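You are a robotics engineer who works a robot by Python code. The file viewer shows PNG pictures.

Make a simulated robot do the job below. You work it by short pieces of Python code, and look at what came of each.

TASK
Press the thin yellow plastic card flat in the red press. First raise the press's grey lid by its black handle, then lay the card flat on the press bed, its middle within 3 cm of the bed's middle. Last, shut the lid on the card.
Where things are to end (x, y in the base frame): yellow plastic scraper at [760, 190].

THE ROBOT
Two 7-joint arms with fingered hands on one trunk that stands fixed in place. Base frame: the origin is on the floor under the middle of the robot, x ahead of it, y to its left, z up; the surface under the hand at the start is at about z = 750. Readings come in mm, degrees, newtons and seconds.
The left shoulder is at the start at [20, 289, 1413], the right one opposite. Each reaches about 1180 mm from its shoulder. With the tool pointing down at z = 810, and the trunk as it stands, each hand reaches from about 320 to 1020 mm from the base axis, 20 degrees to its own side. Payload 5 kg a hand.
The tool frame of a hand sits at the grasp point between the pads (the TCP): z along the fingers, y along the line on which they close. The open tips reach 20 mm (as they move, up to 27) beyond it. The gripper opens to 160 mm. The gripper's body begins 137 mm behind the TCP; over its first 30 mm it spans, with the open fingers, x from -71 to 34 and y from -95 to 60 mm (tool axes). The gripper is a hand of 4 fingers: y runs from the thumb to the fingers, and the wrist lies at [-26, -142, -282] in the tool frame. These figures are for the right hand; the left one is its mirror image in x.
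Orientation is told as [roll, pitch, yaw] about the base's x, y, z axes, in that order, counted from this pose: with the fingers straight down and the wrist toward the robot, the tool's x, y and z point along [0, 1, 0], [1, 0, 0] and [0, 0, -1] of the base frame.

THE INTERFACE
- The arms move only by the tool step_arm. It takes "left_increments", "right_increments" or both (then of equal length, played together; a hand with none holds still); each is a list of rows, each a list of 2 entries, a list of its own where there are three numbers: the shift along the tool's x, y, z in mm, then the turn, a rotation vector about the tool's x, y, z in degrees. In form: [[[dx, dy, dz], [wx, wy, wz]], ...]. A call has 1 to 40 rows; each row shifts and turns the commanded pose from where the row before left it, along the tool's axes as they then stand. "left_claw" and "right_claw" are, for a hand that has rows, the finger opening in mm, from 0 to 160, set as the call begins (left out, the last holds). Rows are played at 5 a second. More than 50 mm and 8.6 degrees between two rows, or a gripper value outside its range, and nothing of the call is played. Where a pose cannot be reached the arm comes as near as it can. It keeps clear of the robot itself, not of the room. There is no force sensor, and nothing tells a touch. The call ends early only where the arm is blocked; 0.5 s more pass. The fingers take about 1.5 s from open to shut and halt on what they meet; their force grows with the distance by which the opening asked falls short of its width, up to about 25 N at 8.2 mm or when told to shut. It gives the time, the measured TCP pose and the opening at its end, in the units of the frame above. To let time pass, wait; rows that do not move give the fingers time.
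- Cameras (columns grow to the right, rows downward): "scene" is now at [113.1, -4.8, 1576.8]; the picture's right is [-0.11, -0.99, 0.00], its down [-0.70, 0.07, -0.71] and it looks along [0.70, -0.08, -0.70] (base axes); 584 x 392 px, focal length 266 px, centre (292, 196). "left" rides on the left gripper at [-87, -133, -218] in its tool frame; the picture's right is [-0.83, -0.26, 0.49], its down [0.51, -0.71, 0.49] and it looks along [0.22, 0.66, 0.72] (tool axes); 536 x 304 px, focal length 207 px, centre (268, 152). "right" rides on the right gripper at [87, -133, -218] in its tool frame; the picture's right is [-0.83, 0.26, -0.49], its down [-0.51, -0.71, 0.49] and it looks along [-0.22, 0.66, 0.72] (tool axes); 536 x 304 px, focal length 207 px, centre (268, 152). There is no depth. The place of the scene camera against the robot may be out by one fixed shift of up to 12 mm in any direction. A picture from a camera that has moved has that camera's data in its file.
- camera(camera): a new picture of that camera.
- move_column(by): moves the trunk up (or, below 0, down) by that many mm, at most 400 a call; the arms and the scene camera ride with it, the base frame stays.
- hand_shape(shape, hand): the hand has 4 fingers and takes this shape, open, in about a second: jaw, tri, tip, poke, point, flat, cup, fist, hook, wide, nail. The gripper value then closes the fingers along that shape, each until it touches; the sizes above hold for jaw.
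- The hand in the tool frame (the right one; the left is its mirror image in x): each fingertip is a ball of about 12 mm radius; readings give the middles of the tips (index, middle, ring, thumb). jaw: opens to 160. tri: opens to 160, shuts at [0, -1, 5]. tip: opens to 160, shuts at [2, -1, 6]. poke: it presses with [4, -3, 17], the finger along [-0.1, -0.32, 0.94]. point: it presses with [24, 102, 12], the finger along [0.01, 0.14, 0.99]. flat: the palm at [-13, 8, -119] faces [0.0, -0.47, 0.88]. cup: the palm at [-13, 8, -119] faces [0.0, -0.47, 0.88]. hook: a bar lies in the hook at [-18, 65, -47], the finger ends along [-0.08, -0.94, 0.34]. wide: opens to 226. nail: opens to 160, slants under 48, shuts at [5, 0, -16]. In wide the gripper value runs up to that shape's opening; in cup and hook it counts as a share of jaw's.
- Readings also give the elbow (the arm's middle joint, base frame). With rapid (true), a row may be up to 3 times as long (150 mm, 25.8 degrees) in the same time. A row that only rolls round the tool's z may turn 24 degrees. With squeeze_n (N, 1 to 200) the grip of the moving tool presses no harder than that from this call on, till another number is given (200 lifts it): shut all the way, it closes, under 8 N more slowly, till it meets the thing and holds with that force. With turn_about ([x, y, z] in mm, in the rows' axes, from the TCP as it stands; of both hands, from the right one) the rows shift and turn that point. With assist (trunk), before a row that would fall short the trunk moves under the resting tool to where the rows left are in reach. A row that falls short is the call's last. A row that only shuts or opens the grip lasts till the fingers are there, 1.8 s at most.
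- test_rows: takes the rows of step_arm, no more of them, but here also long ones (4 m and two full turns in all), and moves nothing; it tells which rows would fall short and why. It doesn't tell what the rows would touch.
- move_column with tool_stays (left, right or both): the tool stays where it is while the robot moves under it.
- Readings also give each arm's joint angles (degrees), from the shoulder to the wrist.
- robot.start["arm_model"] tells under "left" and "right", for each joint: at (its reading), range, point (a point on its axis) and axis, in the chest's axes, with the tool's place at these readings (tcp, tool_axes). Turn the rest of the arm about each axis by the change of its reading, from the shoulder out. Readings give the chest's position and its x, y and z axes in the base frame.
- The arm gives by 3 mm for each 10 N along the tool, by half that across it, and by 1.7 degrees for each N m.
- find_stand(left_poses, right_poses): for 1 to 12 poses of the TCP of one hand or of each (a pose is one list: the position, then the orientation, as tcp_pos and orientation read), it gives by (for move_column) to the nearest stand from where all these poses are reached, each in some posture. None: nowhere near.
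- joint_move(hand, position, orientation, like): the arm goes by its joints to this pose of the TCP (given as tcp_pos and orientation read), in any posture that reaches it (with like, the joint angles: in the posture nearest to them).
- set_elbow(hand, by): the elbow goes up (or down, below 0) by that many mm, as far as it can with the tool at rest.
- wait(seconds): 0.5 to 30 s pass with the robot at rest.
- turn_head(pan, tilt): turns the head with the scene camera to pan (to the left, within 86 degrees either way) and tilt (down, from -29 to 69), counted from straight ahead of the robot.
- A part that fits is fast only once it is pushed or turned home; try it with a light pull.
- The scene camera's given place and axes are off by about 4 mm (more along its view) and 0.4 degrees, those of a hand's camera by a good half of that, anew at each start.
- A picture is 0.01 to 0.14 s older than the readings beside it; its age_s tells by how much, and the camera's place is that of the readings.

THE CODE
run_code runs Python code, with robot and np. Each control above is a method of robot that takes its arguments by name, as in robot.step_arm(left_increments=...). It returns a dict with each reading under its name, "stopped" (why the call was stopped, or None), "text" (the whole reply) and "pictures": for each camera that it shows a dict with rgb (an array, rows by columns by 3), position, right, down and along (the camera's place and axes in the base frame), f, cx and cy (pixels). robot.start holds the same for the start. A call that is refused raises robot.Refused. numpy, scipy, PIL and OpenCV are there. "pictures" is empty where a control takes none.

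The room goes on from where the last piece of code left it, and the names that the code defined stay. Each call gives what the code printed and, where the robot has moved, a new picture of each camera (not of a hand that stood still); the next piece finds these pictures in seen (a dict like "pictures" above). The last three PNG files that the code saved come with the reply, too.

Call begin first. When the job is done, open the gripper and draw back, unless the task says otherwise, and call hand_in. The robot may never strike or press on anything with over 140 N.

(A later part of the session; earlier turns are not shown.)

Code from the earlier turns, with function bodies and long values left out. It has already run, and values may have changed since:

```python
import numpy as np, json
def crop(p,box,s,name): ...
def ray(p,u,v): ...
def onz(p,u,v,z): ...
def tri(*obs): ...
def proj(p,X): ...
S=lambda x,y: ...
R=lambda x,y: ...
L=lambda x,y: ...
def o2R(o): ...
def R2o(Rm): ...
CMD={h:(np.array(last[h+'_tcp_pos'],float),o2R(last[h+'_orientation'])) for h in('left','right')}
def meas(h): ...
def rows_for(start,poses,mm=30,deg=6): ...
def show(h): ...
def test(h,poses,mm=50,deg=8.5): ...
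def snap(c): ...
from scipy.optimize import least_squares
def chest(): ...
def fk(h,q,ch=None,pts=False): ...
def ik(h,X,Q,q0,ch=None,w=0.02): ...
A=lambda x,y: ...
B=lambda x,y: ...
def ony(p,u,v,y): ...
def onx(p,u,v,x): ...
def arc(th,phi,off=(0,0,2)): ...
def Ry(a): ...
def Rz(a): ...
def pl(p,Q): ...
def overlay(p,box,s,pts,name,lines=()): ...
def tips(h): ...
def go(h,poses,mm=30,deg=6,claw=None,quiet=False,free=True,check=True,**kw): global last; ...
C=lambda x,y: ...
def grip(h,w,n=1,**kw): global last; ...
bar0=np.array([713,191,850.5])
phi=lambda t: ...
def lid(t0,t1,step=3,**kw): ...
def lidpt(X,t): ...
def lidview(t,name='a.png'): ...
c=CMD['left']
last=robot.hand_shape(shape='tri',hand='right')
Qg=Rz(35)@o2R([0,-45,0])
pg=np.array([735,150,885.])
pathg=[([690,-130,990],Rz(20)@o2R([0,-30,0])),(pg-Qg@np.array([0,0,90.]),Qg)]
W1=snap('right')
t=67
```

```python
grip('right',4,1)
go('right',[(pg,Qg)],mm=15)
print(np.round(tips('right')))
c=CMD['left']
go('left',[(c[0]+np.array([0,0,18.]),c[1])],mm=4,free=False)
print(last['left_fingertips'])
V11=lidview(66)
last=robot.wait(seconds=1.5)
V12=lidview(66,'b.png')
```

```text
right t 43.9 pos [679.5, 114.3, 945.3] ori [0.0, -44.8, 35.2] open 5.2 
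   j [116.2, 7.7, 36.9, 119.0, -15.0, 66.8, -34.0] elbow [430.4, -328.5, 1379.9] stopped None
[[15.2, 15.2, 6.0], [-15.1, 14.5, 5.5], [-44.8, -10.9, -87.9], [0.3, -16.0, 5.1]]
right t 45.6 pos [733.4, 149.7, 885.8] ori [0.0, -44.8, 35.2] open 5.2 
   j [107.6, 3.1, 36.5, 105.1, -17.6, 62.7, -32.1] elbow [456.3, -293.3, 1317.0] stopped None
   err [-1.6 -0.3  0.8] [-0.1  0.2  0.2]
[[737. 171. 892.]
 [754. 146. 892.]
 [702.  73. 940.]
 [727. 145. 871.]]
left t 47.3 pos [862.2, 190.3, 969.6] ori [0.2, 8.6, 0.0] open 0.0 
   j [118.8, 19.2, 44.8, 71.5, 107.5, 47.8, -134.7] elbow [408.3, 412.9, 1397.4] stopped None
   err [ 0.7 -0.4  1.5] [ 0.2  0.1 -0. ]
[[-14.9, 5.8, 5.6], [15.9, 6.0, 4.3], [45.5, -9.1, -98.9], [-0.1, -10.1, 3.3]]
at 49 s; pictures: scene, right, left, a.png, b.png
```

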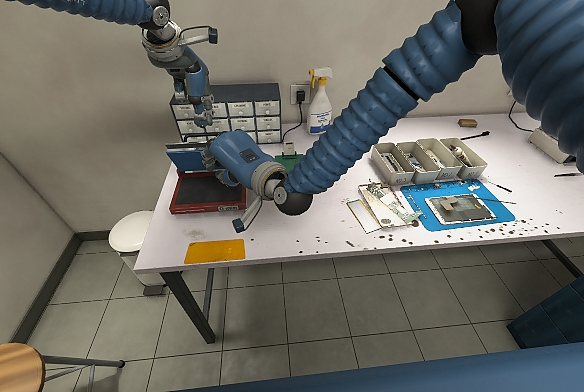

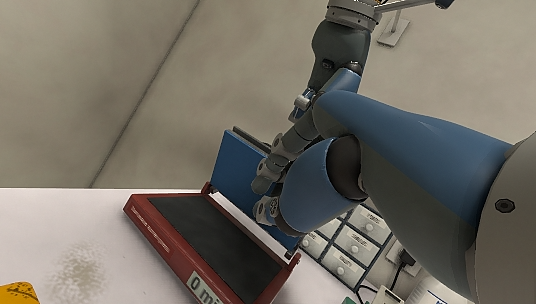

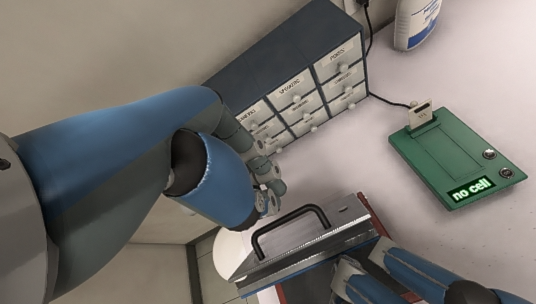

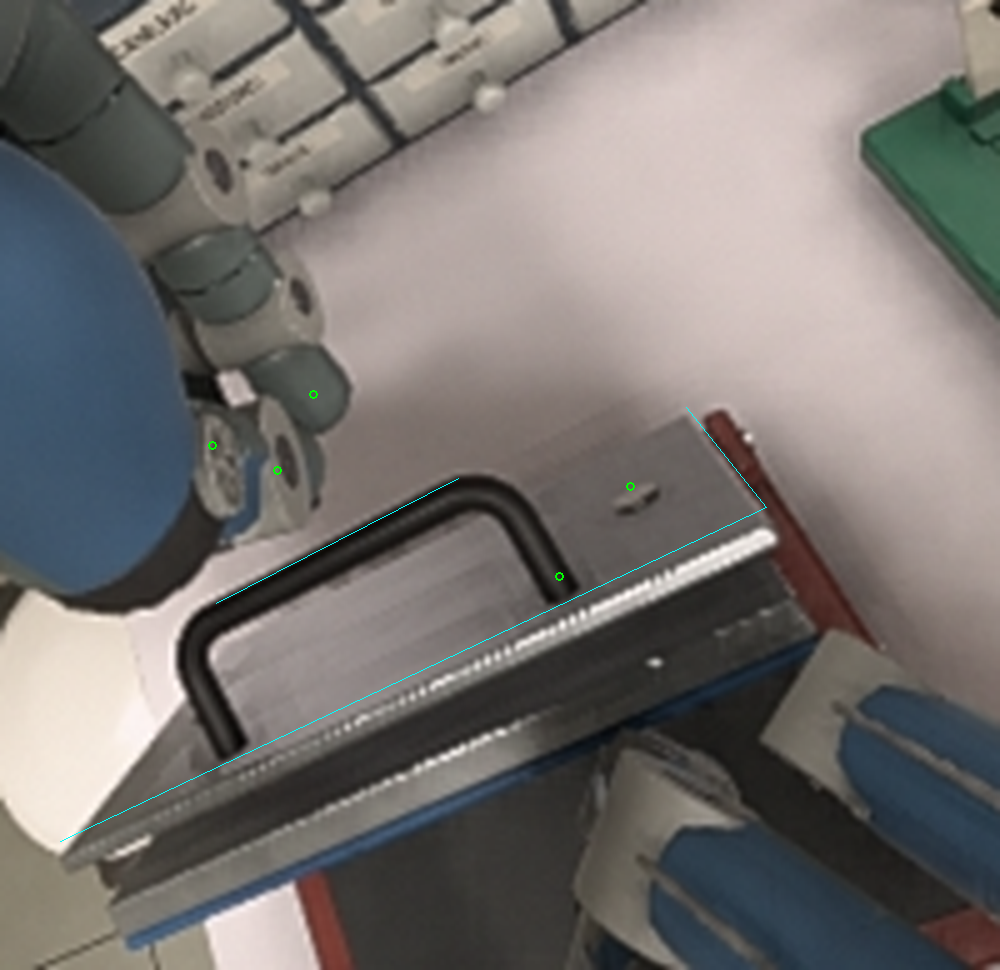

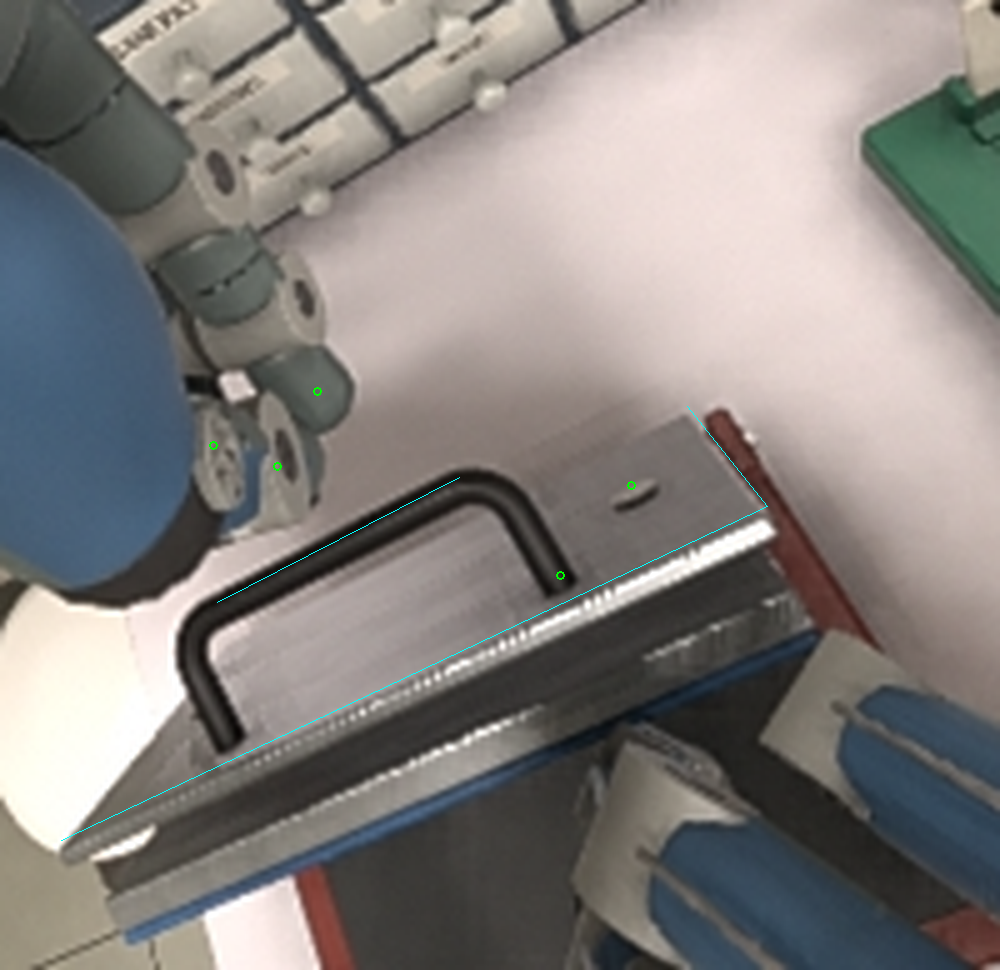

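```python
p,Rm=meas('right')
go('right',[(p+np.array([-20,0,0]),Rm)],mm=5)
last=robot.wait(seconds=2)
V13=lidview(64)
```

```text
right t 50.3 pos [711.9, 152.4, 884.4] ori [-0.1, -44.9, 35.5] open 4.2 
   j [108.0, 2.7, 36.6, 108.2, -16.8, 65.6, -33.2] elbow [454.1, -288.3, 1323.3] stopped None
   err [ 0.6  2.  -0.3] [-0.2 -0.   0.1]
at 52 s; pictures: scene, right, a.png
```

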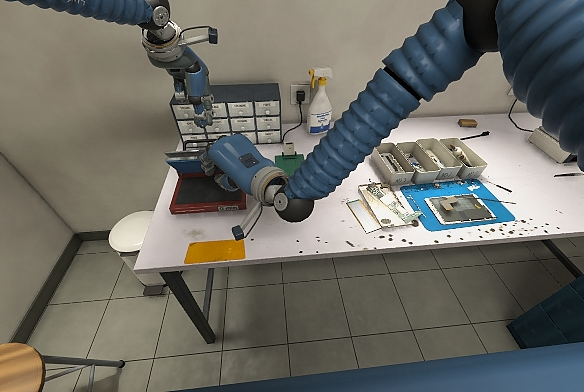

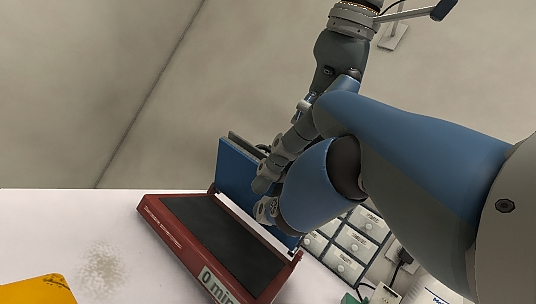

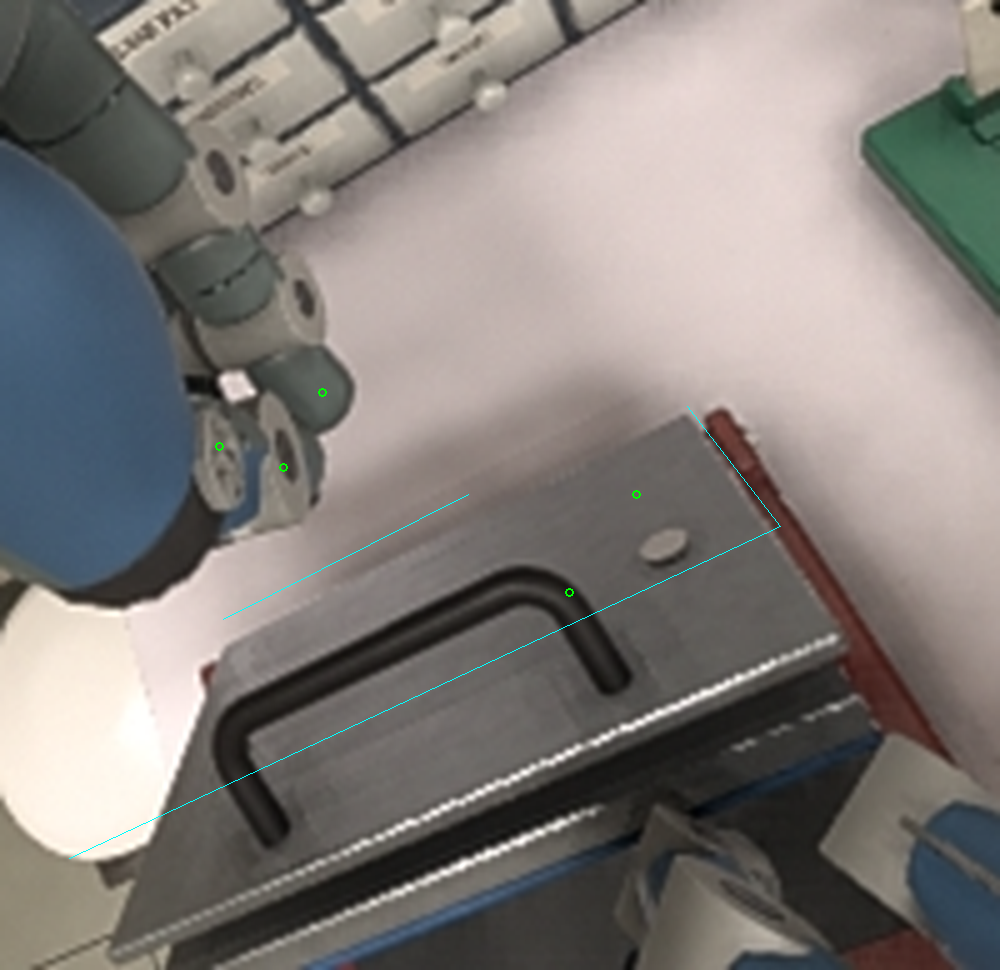

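```python
def fitlid(V,obs,box=(216,110),s=5):
    f=lambda t:np.concatenate([proj(V,lidpt(X,t[0]))-(np.array(box)+np.array(uv)/s) for X,uv in obs])
    r=least_squares(f,[50.]);print('theta',r.x.round(1),r.fun.round(1));return r.x[0]
th=fitlid(V13,[([698,94,818.5],(840,637)),([714,145,819.5],(614,682)),([714,245,819.5],(275,835)),([760,121,821],(664,545)),([698,295,818.5],(108,950))])
overlay(V13,(216,110,416,304),5,[lidpt(x,th) for x in([760,121,821],[714,145,819.5])],'a.png',[(lidpt(a,th),lidpt(b,th)) for a,b in[([713,155,850.5],[713,231,850.5]),([698,94,818],[698,295,818]),([698,94,818],[845,94,818])]])
print(lidpt(bar0,th))
```

```text
theta [53.9] [ 1.1 -1.2  1.1 -0.6  0.8 -0.7  0.4 -0.2  1.   0.2]
[806.78926175 191.         934.99454426]
at 52 s; pictures: a.png
```

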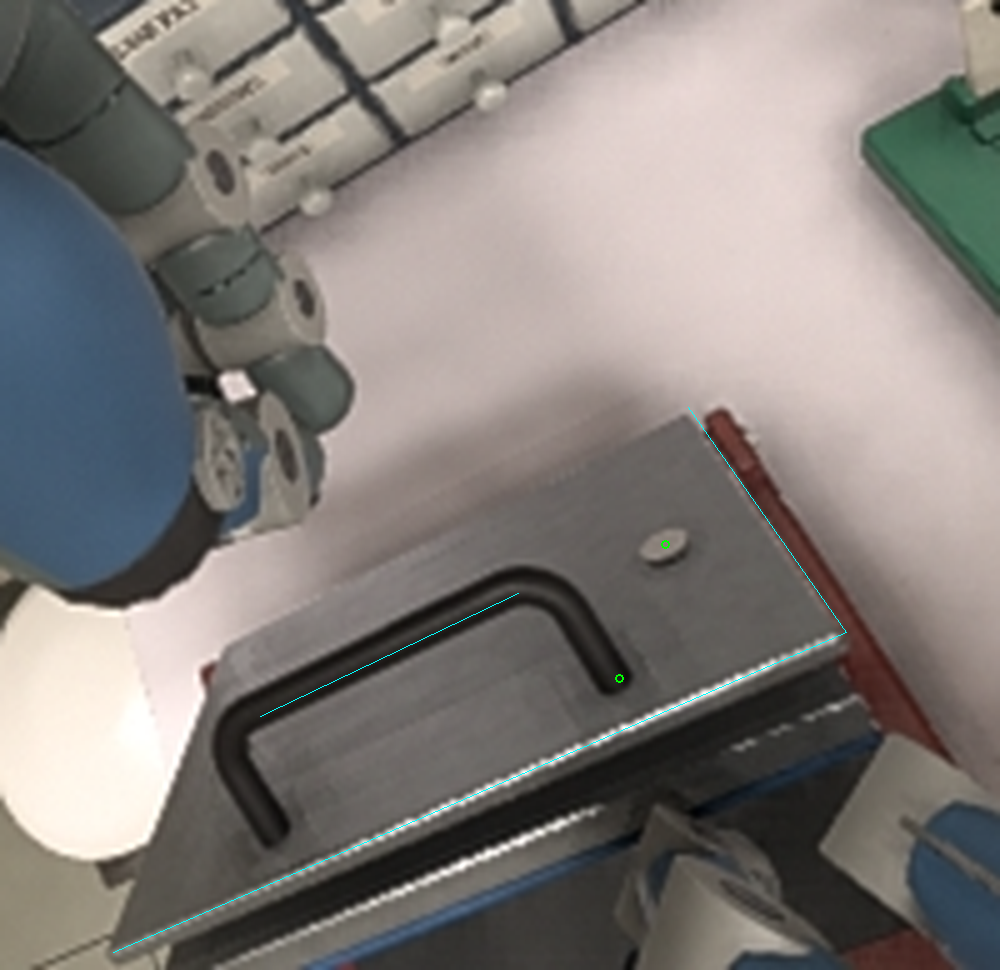

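```python
bar0=np.array([713.5,192,852.])
phi=lambda t:min(-62+t, -8+(t-54)*0.68)
Ql=o2R([0,phi(th),0]);b=lidpt(bar0,th)
go('left',[(b-Ql@np.array([0,-2.5,35.]),Ql)],mm=10,deg=3,claw=19)
last=robot.wait(seconds=0.5)
go('left',[(b-Ql@np.array([0,-2.5,20.]),Ql)],mm=8)
print(last['left_fingertips'])
def lidview(t,name='a.png'):
    V=snap('left')
    overlay(V,(216,110,416,304),5,tips('left')+[lidpt(x,t) for x in([760,121,821],[714,145,819.5])],name,[(lidpt(a,t),lidpt(b,t)) for a,b in[([713.5,155,852],[713.5,231,852]),([698,94,818.5],[698,295,818.5]),([698,94,818],[845,94,818])]])
    return V
V14=lidview(th)
```

```text
left t 54.7 pos [807.4, 192.6, 971.7] ori [0.3, -8.0, 0.1] open 18.2 
   j [132.0, 21.0, 31.4, 100.8, 66.6, 33.6, -85.8] elbow [356.3, 431.3, 1471.9] stopped None
   err [1.6 0.6 1.2] [0.3 0.1 0.1]
left t 56.1 pos [806.3, 190.0, 955.7] ori [-0.1, -8.0, -0.3] open 18.2 
   j [130.5, 21.3, 31.6, 100.9, 64.0, 33.2, -83.9] elbow [359.9, 432.6, 1466.7] stopped None
   err [-1.7 -2.   0.1] [-0.1  0.1 -0.3]
[[-14.5, 20.8, 5.7], [15.7, 20.8, 5.4], [45.7, -11.4, -87.5], [-0.5, -22.7, 4.9]]
at 56 s; pictures: scene, left, a.png
```

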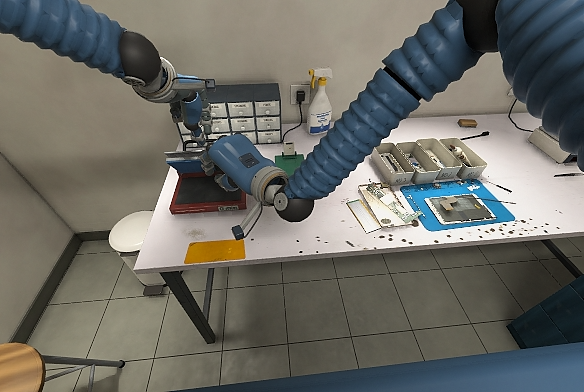

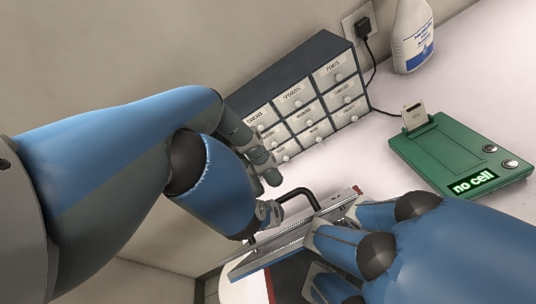

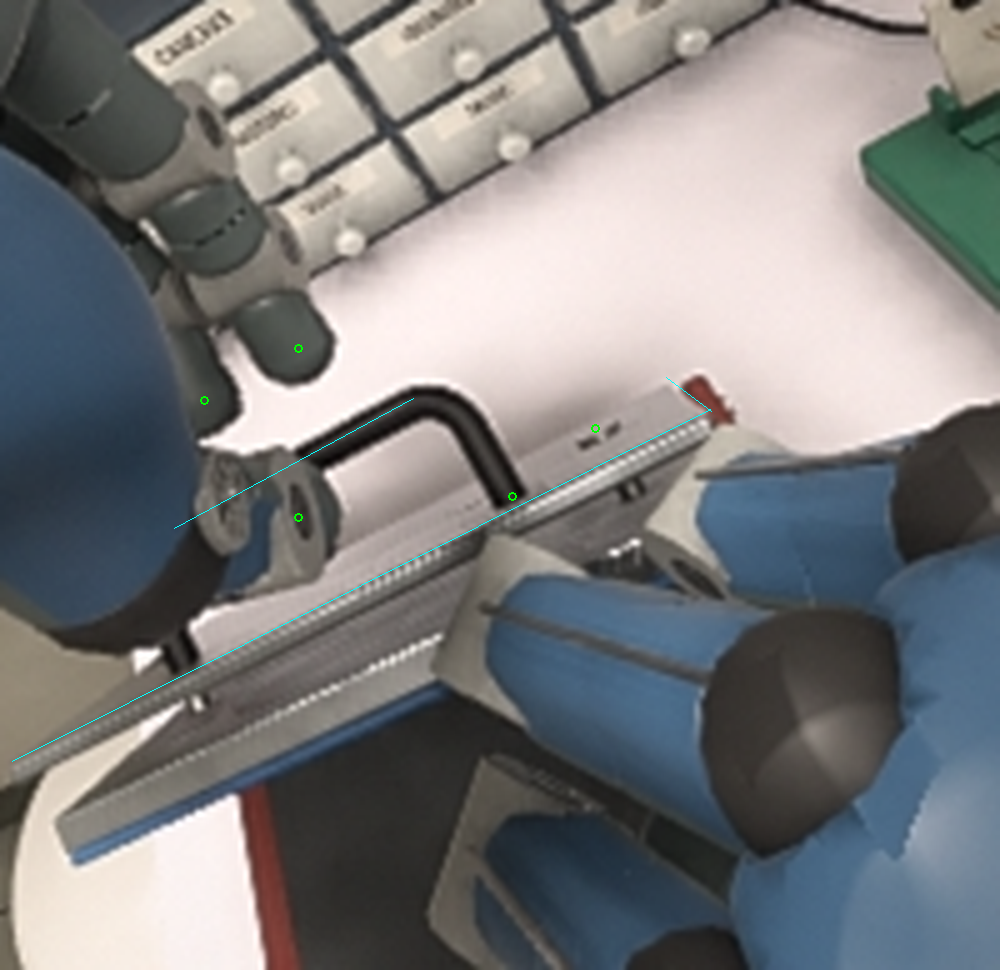

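```python
go('left',[(b-Ql@np.array([0,-2.5,-4.]),Ql)],mm=6)
print(last['left_fingertips'])
V14=lidview(th)
grip('left',5,3,squeeze_n=8)
V15=lidview(th,'b.png')
```

```text
left t 57.7 pos [811.4, 192.9, 932.2] ori [-0.1, -8.3, 0.2] open 19.1 
   j [127.8, 21.4, 31.8, 100.2, 59.5, 33.7, -80.2] elbow [372.8, 435.4, 1447.5] stopped None
   err [0.1 0.9 0.3] [-0.1 -0.2  0.2]
[[-14.5, 20.8, 5.7], [15.7, 20.8, 5.4], [45.7, -11.4, -87.5], [-0.2, -22.7, 3.7]]
left t 60.1 pos [810.6, 192.5, 930.7] ori [-0.2, -8.3, 0.2] open 7.0 
   j [127.7, 21.5, 31.9, 100.5, 59.1, 33.8, -79.9] elbow [373.1, 434.8, 1446.3] stopped None
[[-14.7, 11.7, 4.7], [16.2, 11.7, 4.9], [45.3, -7.3, -103.4], [-0.6, -16.5, 3.5]]
at 60 s; pictures: scene, left, a.png, b.png
```

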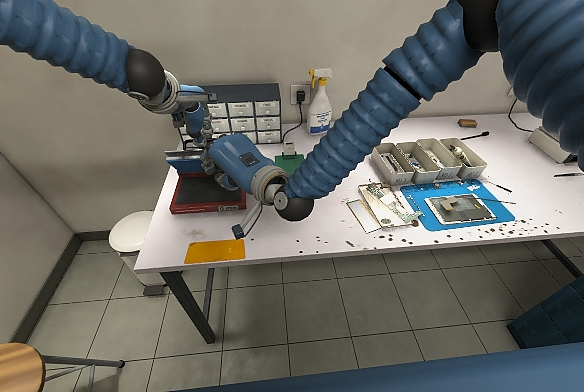

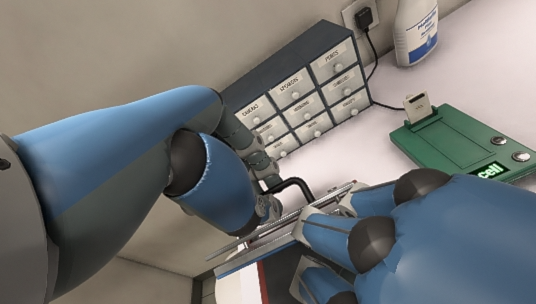

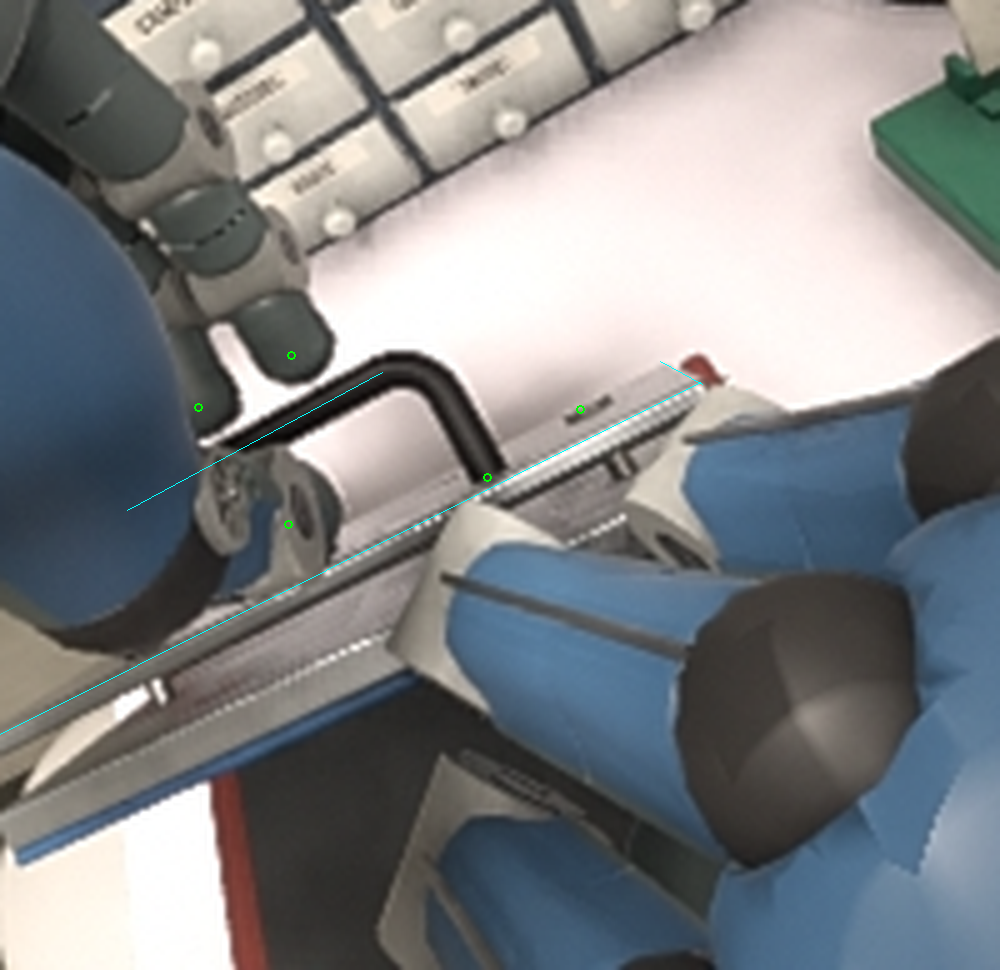

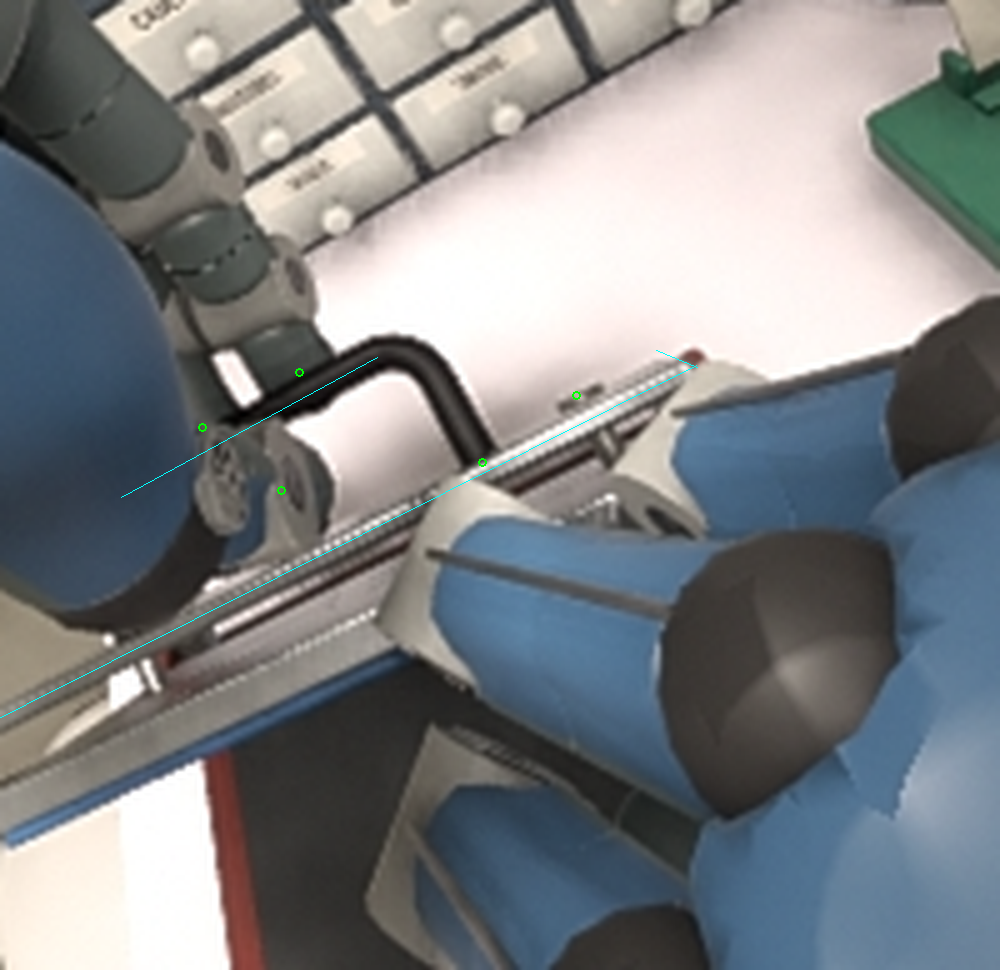

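```python
OFF=np.array([0,-2.5,-4.5])
lid(54,66,step=2)
print(last['left_fingertips'])
lid(66,78,step=1.5,free=False)
print(last['left_fingertips'])
V16=lidview(78)
```

```text
left t 62.0 pos [839.9, 193.9, 934.5] ori [0.1, 0.3, -0.3] open 4.9 
   j [125.2, 18.1, 32.6, 86.8, 91.7, 32.0, -111.4] elbow [391.3, 409.1, 1435.6] stopped None
   err [ 0.   1.9 -0.7] [ 0.1  0.1 -0.3]
[[-14.8, 15.2, 5.8], [16.3, 14.6, 6.3], [45.3, -11.9, -87.0], [0.1, -17.7, 5.3]]
left t 64.2 pos [865.6, 194.7, 933.5] ori [-0.2, 8.7, -0.2] open 5.5 
   j [116.8, 18.2, 42.0, 70.6, 108.3, 44.0, -134.7] elbow [415.7, 407.5, 1381.8] stopped None
   err [-2.7  2.7  0.4] [-0.2  0.4 -0.2]
[[-14.8, 15.2, 5.8], [16.3, 14.6, 6.3], [45.3, -11.9, -87.0], [0.8, -16.5, 2.9]]
at 64 s; pictures: scene, left, a.png
```

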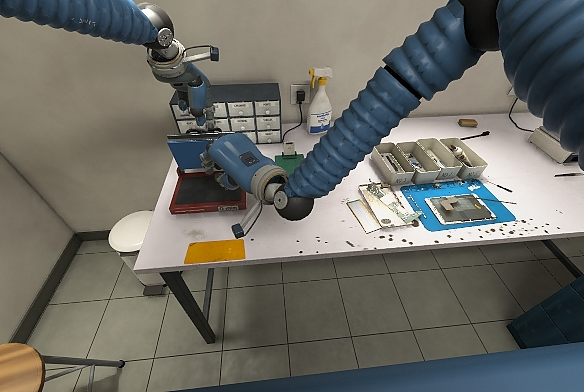

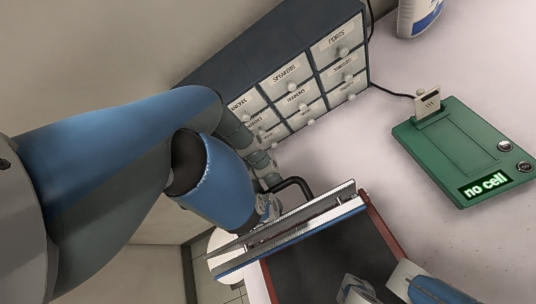

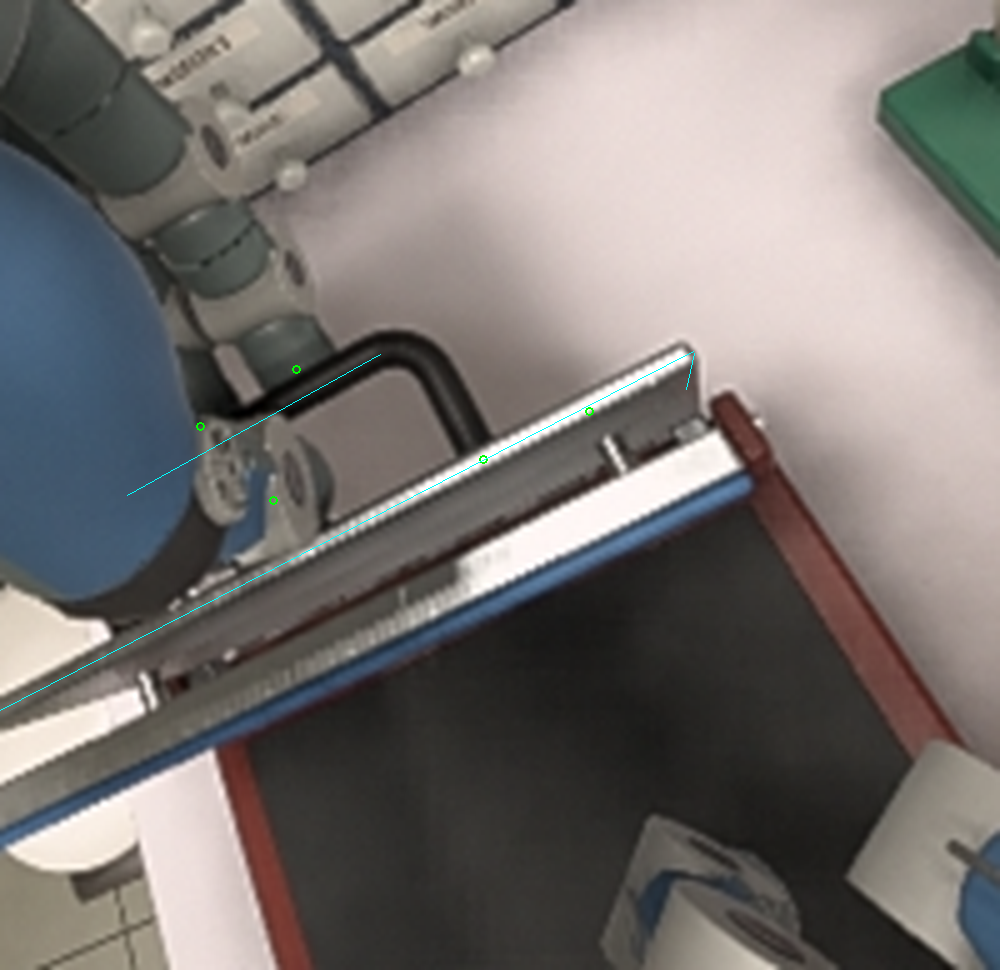

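```python
phi=lambda t:min(-62+t, -8+(t-54)*0.68) if t<=78 else 8.32+(t-78)*0.8
OFF=np.array([0,-2,-3.5])
lid(78,90,step=1.5,free=False)
print(last['left_fingertips'])
V17=lidview(90)
test('left',[arc(t,phi(t),OFF) for t in np.arange(91,106,1.)])
```

```text
left t 66.5 pos [896.8, 192.7, 926.4] ori [0.4, 18.4, -0.1] open 4.0 
   j [106.2, 11.6, 50.0, 44.8, 119.0, 60.5, -153.8] elbow [453.0, 354.5, 1315.4] stopped None
   err [1.5 0.7 0.3] [ 0.4  0.5 -0.2]
[[-15.0, 14.9, 7.3], [16.0, 15.9, 6.0], [45.3, -11.9, -87.0], [-0.2, -15.4, 5.4]]
15 left hand would fall short: row 7, 13, 15 (row 7: joint 7 at its end (1 is at the shoulder); short by 3.0 mm and 1.0 degrees; no clear posture reaches the last pose from here; it does with the tool turned by [0.0, -30.0, 0.0] degrees about the base axes; with assist the robot looks for a place from which the rows are in reach)
left fingertips at the last pose, as now bent (base frame): [[937.0, 178.0, 896.0], [939.0, 209.0, 896.0], [961.0, 238.0, 991.0], [912.0, 193.0, 912.0]]
at 66 s; pictures: scene, left, a.png
```

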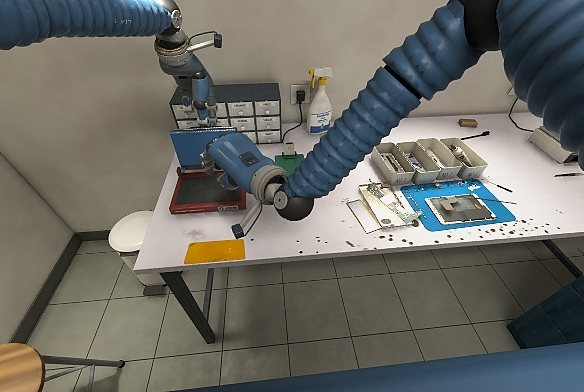

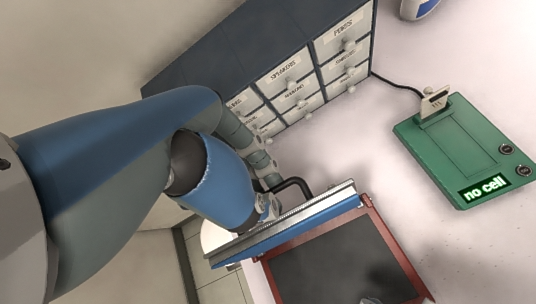

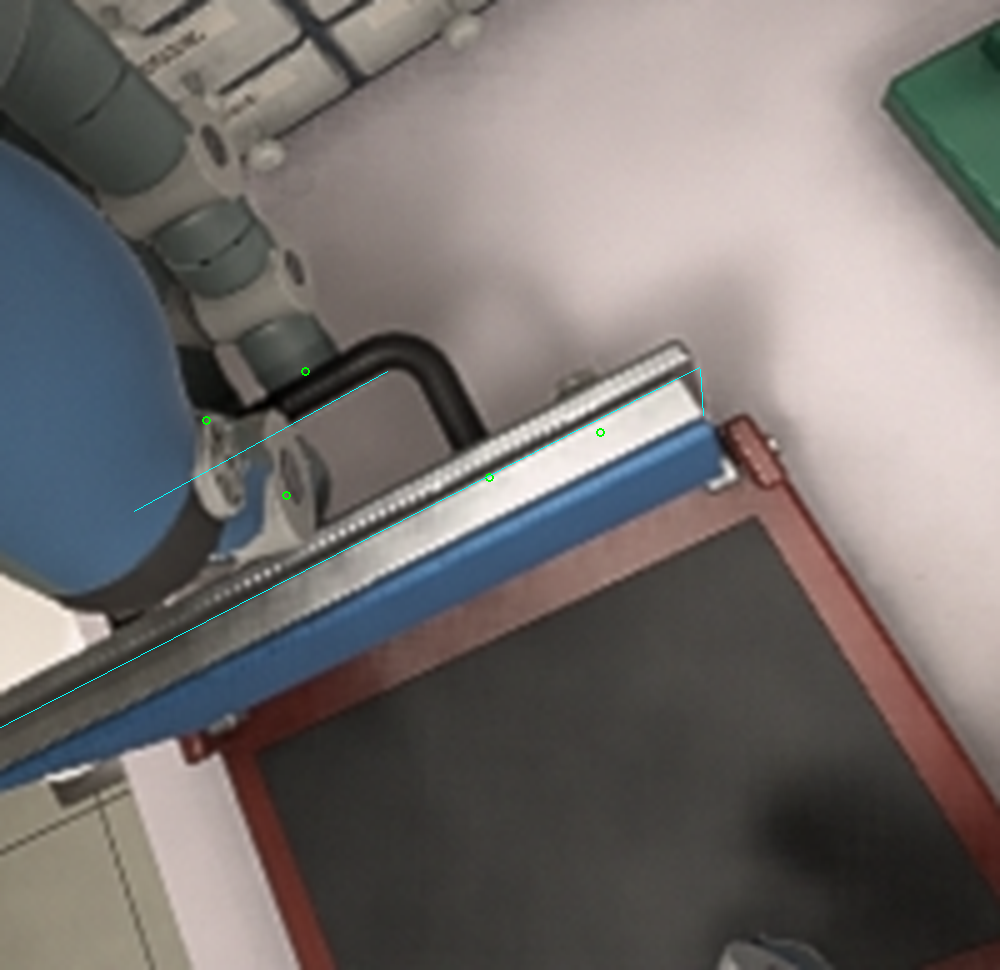

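```python
def arc2(t,ph,off): return arc(t,ph,off)
grip('left',9,2)
ps=[arc2(t,18,(0,0,-3.5+(t-91)*0.6)) for t in np.arange(92,99,1.)]
go('left',ps,mm=12,free=False)
print(last['left_fingertips'])
V18=lidview(98)
```

```text
left t 67.2 pos [895.4, 193.0, 925.8] ori [0.4, 18.3, -0.1] open 9.3 
   j [106.2, 11.6, 50.0, 44.9, 119.0, 60.5, -153.7] elbow [453.0, 354.5, 1315.4] stopped None
[[-15.2, 16.8, 6.5], [14.4, 17.1, 6.1], [45.3, -11.9, -87.0], [0.8, -17.6, 3.7]]
left t 69.2 pos [910.1, 193.5, 921.5] ori [0.3, 18.8, -0.3] open 6.9 
   j [102.9, 8.6, 51.6, 35.9, 120.2, 63.3, -158.4] elbow [460.1, 330.5, 1290.3] stopped None
   err [-2.1  1.5 -0.7] [ 0.3  0.8 -0.4]
[[-15.2, 16.8, 6.5], [14.9, 16.8, 6.8], [45.3, -11.9, -87.0], [0.7, -20.2, 5.0]]
at 69 s; pictures: scene, left, a.png
```

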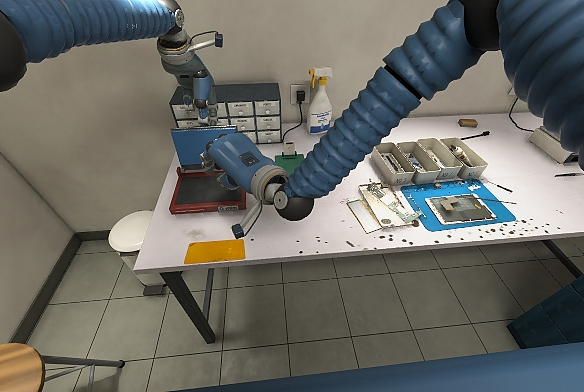

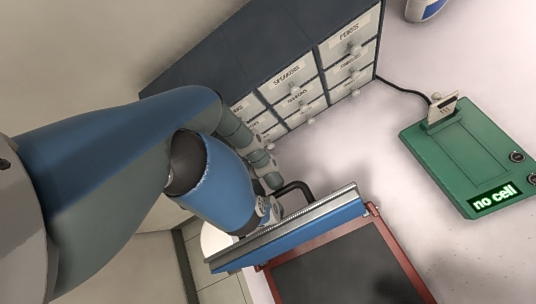

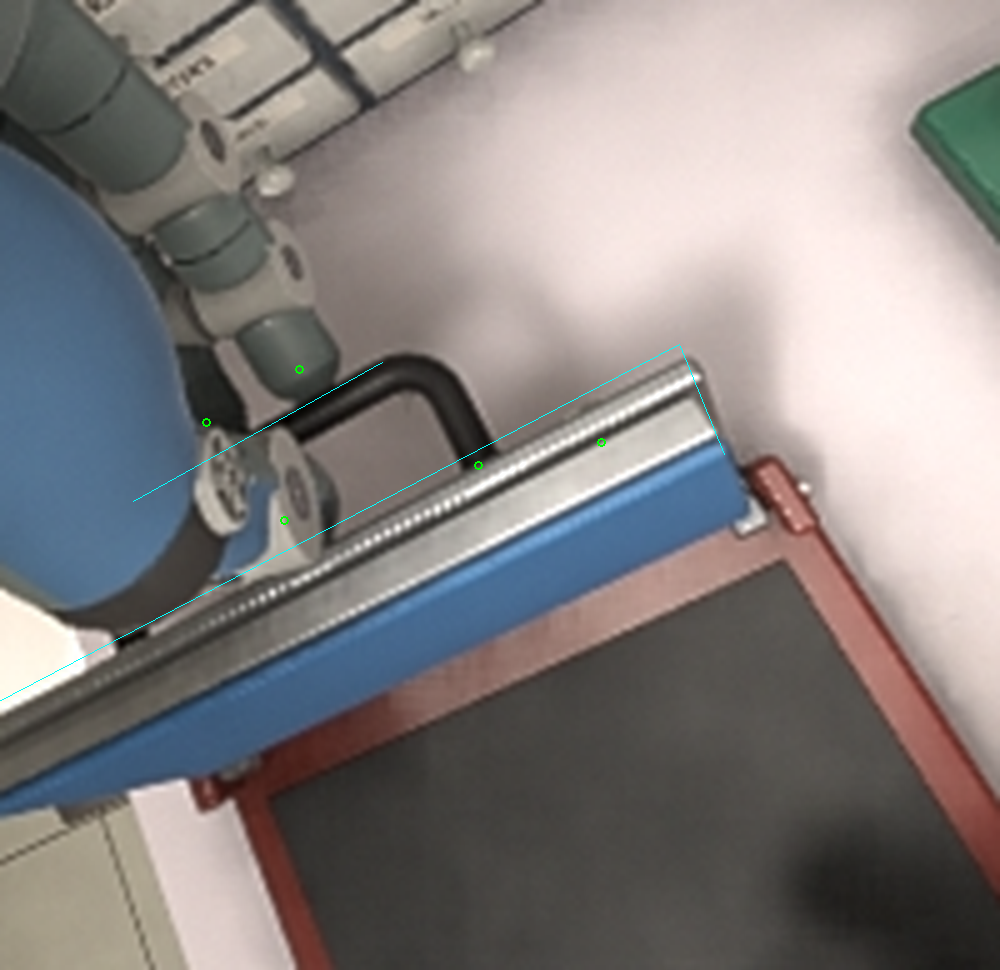

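```python
th=fitlid(V18,[([698,94,818.5],(692,358))])
go('left',[arc(96,18,(0,0,-0.5)),arc(95,18,(0,0,-1.5))],mm=3,free=False)
print(last['left_fingertips'])
last=robot.wait(seconds=1)
V19=lidview(95)
Wr=snap('right')
```

```text
theta [96.5] [-0.5  0.4]
left t 70.5 pos [904.2, 193.1, 924.5] ori [0.4, 18.7, 0.0] open 7.0 
   j [104.3, 9.9, 51.0, 39.6, 119.5, 62.3, -156.4] elbow [456.0, 339.0, 1299.4] stopped None
   err [-0.9  1.1  0.9] [ 0.4  0.7 -0.1]
[[-15.2, 16.8, 6.5], [14.9, 16.8, 6.8], [45.3, -11.9, -87.0], [0.1, -17.6, 4.5]]
at 71 s; pictures: scene, left, a.png
```

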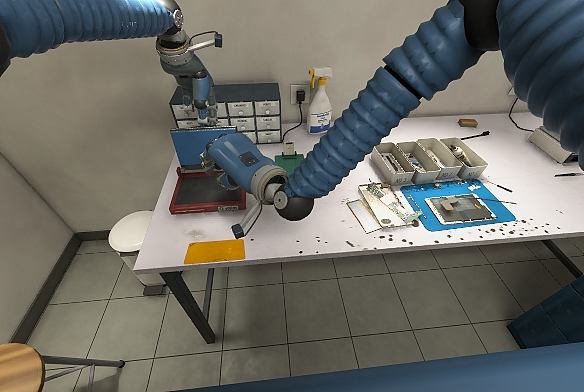

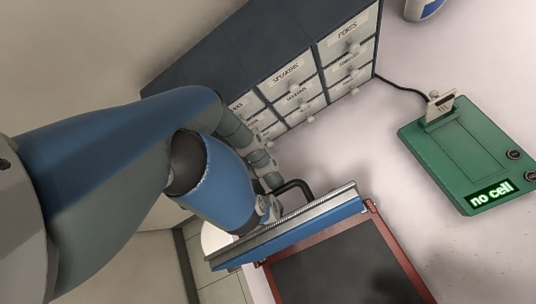

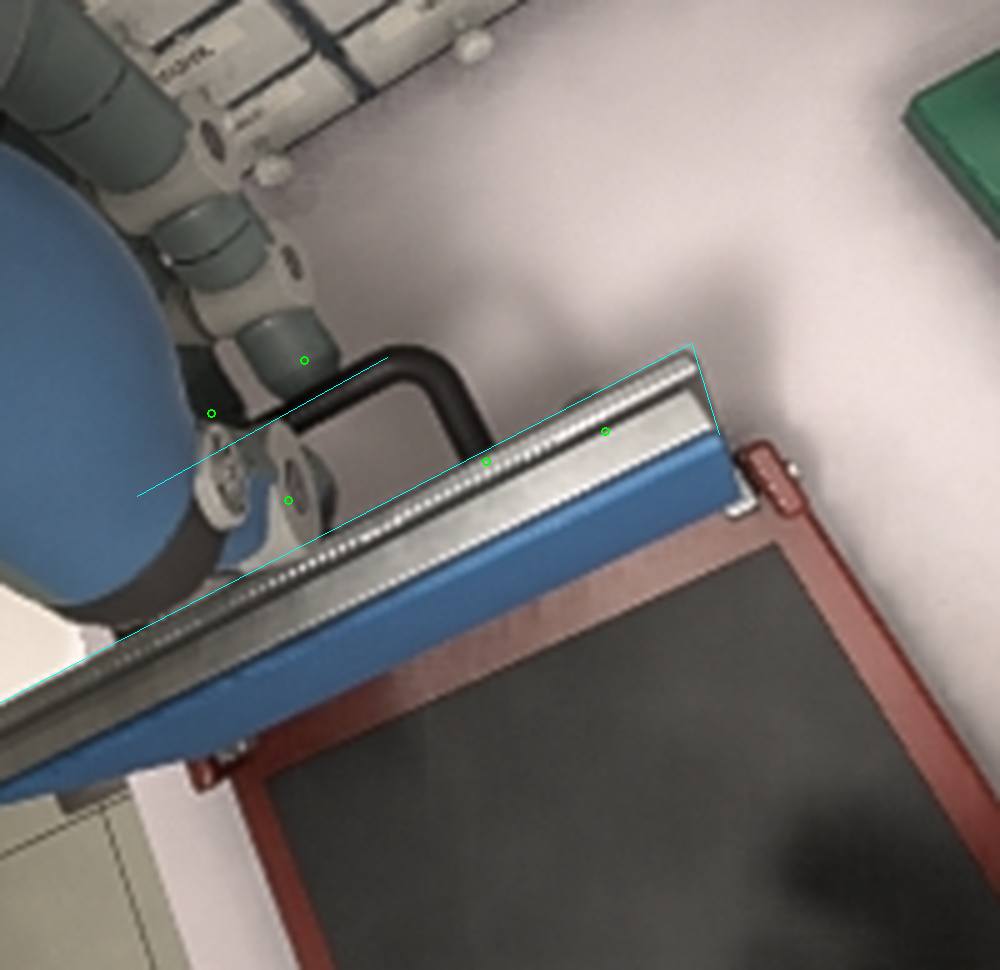

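```python
go('left',[arc(t,17.5,(0,0,-1+(t-95)*0.4)) for t in (96,97,98,99,100)],mm=4,free=False)
print(last['left_fingertips'])
V20=lidview(100)
sc1=snap('scene');crop(sc1,(150,100,270,230),7,'b.png')
```

```text
left t 73.1 pos [915.5, 192.2, 920.8] ori [0.1, 18.7, -0.1] open 7.1 
   j [102.0, 7.9, 52.1, 33.7, 120.3, 63.7, -159.3] elbow [462.2, 324.3, 1283.8] stopped None
   err [-1.   0.2  0.8] [ 0.1  1.2 -0.1]
[[-15.2, 16.8, 6.5], [14.9, 16.8, 6.8], [45.3, -11.9, -87.0], [1.0, -20.6, 6.1]]
at 73 s; pictures: scene, left, a.png, b.png
```

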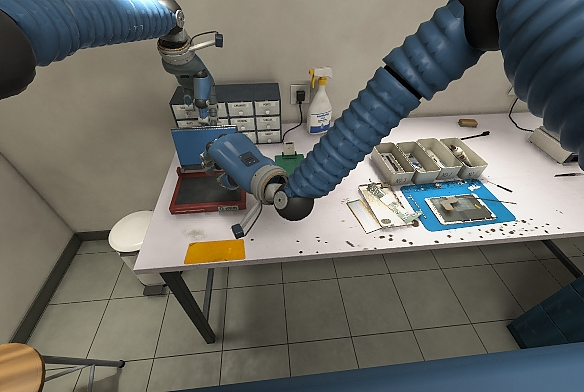

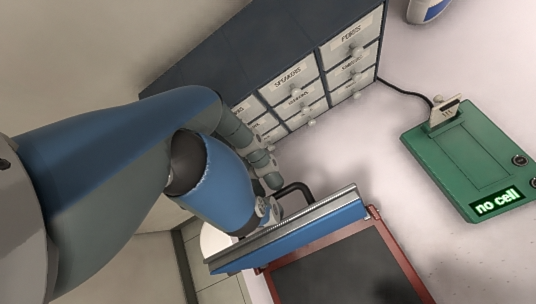

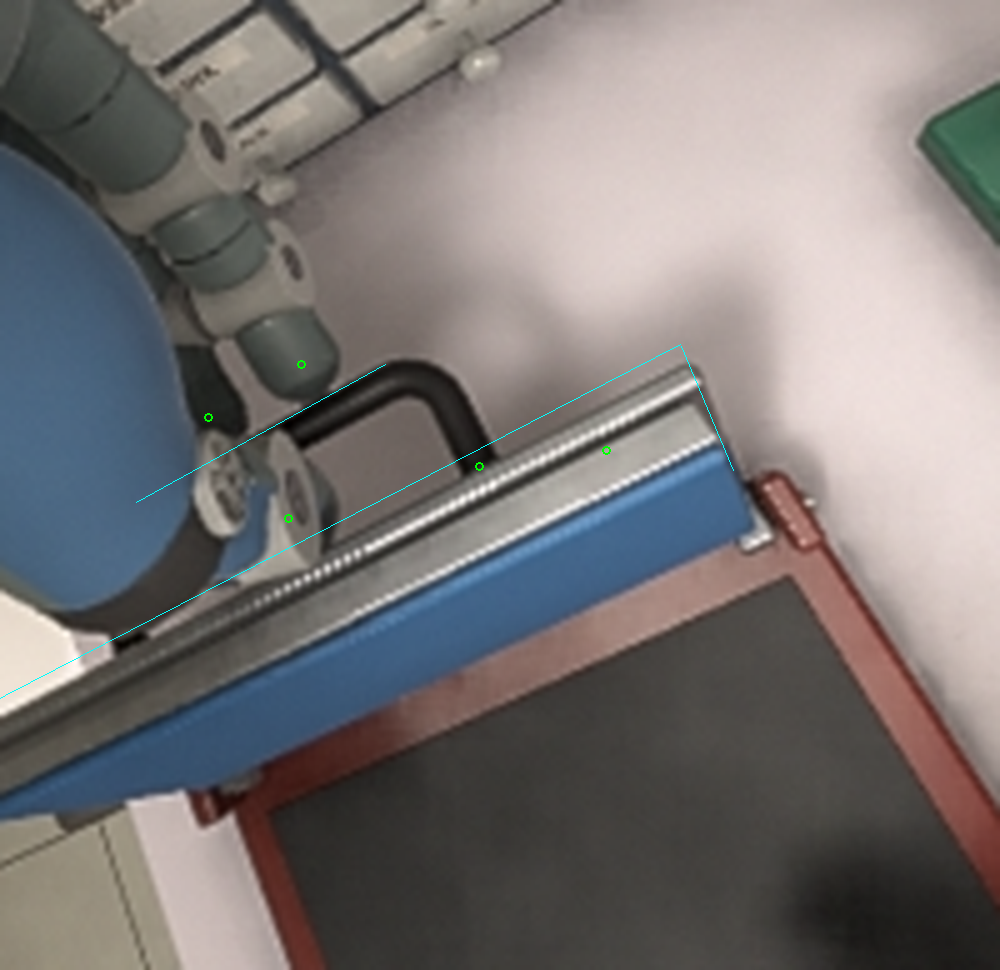

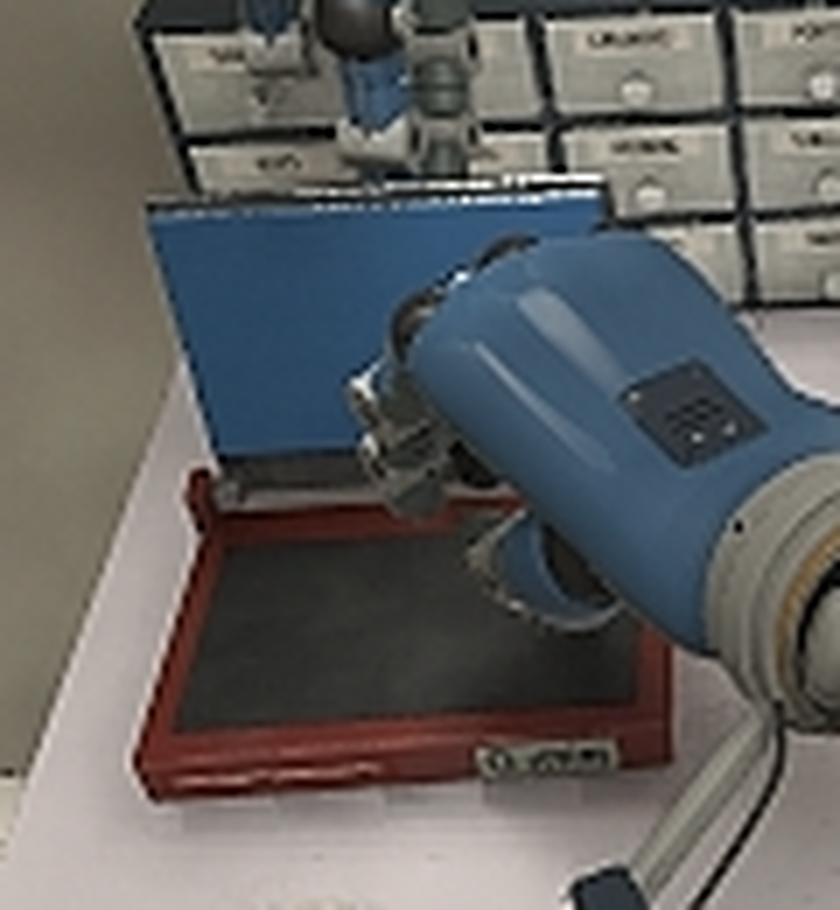

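```python
print(fitlid(V20,[([698,94,818.5],(692,364))]))
for t in (102,104,106):
    ok=go('left',[arc(t-1,16.5,(0,0,1+(t-101)*0.2)),arc(t,16.5,(0,0,1+(t-100)*0.2))],mm=4,free=False)
    print(last['left_fingertips'])
    if not ok or last['left_fingertips'][3][1]<-22.5: break
V21=lidview(t)
```

```text
theta [98.2] [ 0.2 -0.1]
98.15181508657876
left t 74.2 pos [918.0, 194.0, 920.8] ori [0.4, 18.2, -0.1] open 6.3 
   j [101.8, 7.7, 52.1, 33.1, 120.1, 63.4, -159.4] elbow [463.5, 319.8, 1284.1] stopped None
   err [-2.7  2.   3. ] [ 0.4  1.7 -0.2]
[[-15.2, 16.8, 6.5], [14.9, 16.8, 6.8], [45.3, -11.9, -87.0], [0.0, -21.9, 5.6]]
left t 75.2 pos [922.0, 193.1, 918.8] ori [0.3, 18.6, 0.1] open 6.4 
   j [100.5, 6.3, 52.6, 29.3, 120.5, 64.8, -161.2] elbow [465.9, 311.2, 1274.2] stopped None
   err [-2.8  1.1  3.4] [0.3 2.1 0. ]
[[-15.2, 16.8, 6.5], [14.9, 16.8, 6.8], [45.3, -11.9, -87.0], [0.8, -21.1, 5.8]]
left t 76.3 pos [925.8, 193.9, 916.8] ori [0.3, 18.4, -0.1] open 6.0 
   j [99.6, 5.5, 52.9, 26.9, 120.7, 65.2, -162.5] elbow [464.8, 304.4, 1266.6] stopped None
   err [-3.   1.9  3.9] [ 0.3  1.9 -0.2]
[[-15.2, 16.8, 6.5], [14.9, 16.8, 6.8], [45.3, -11.9, -87.0], [0.7, -23.1, 6.0]]
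at 76 s; pictures: scene, left, a.png
```

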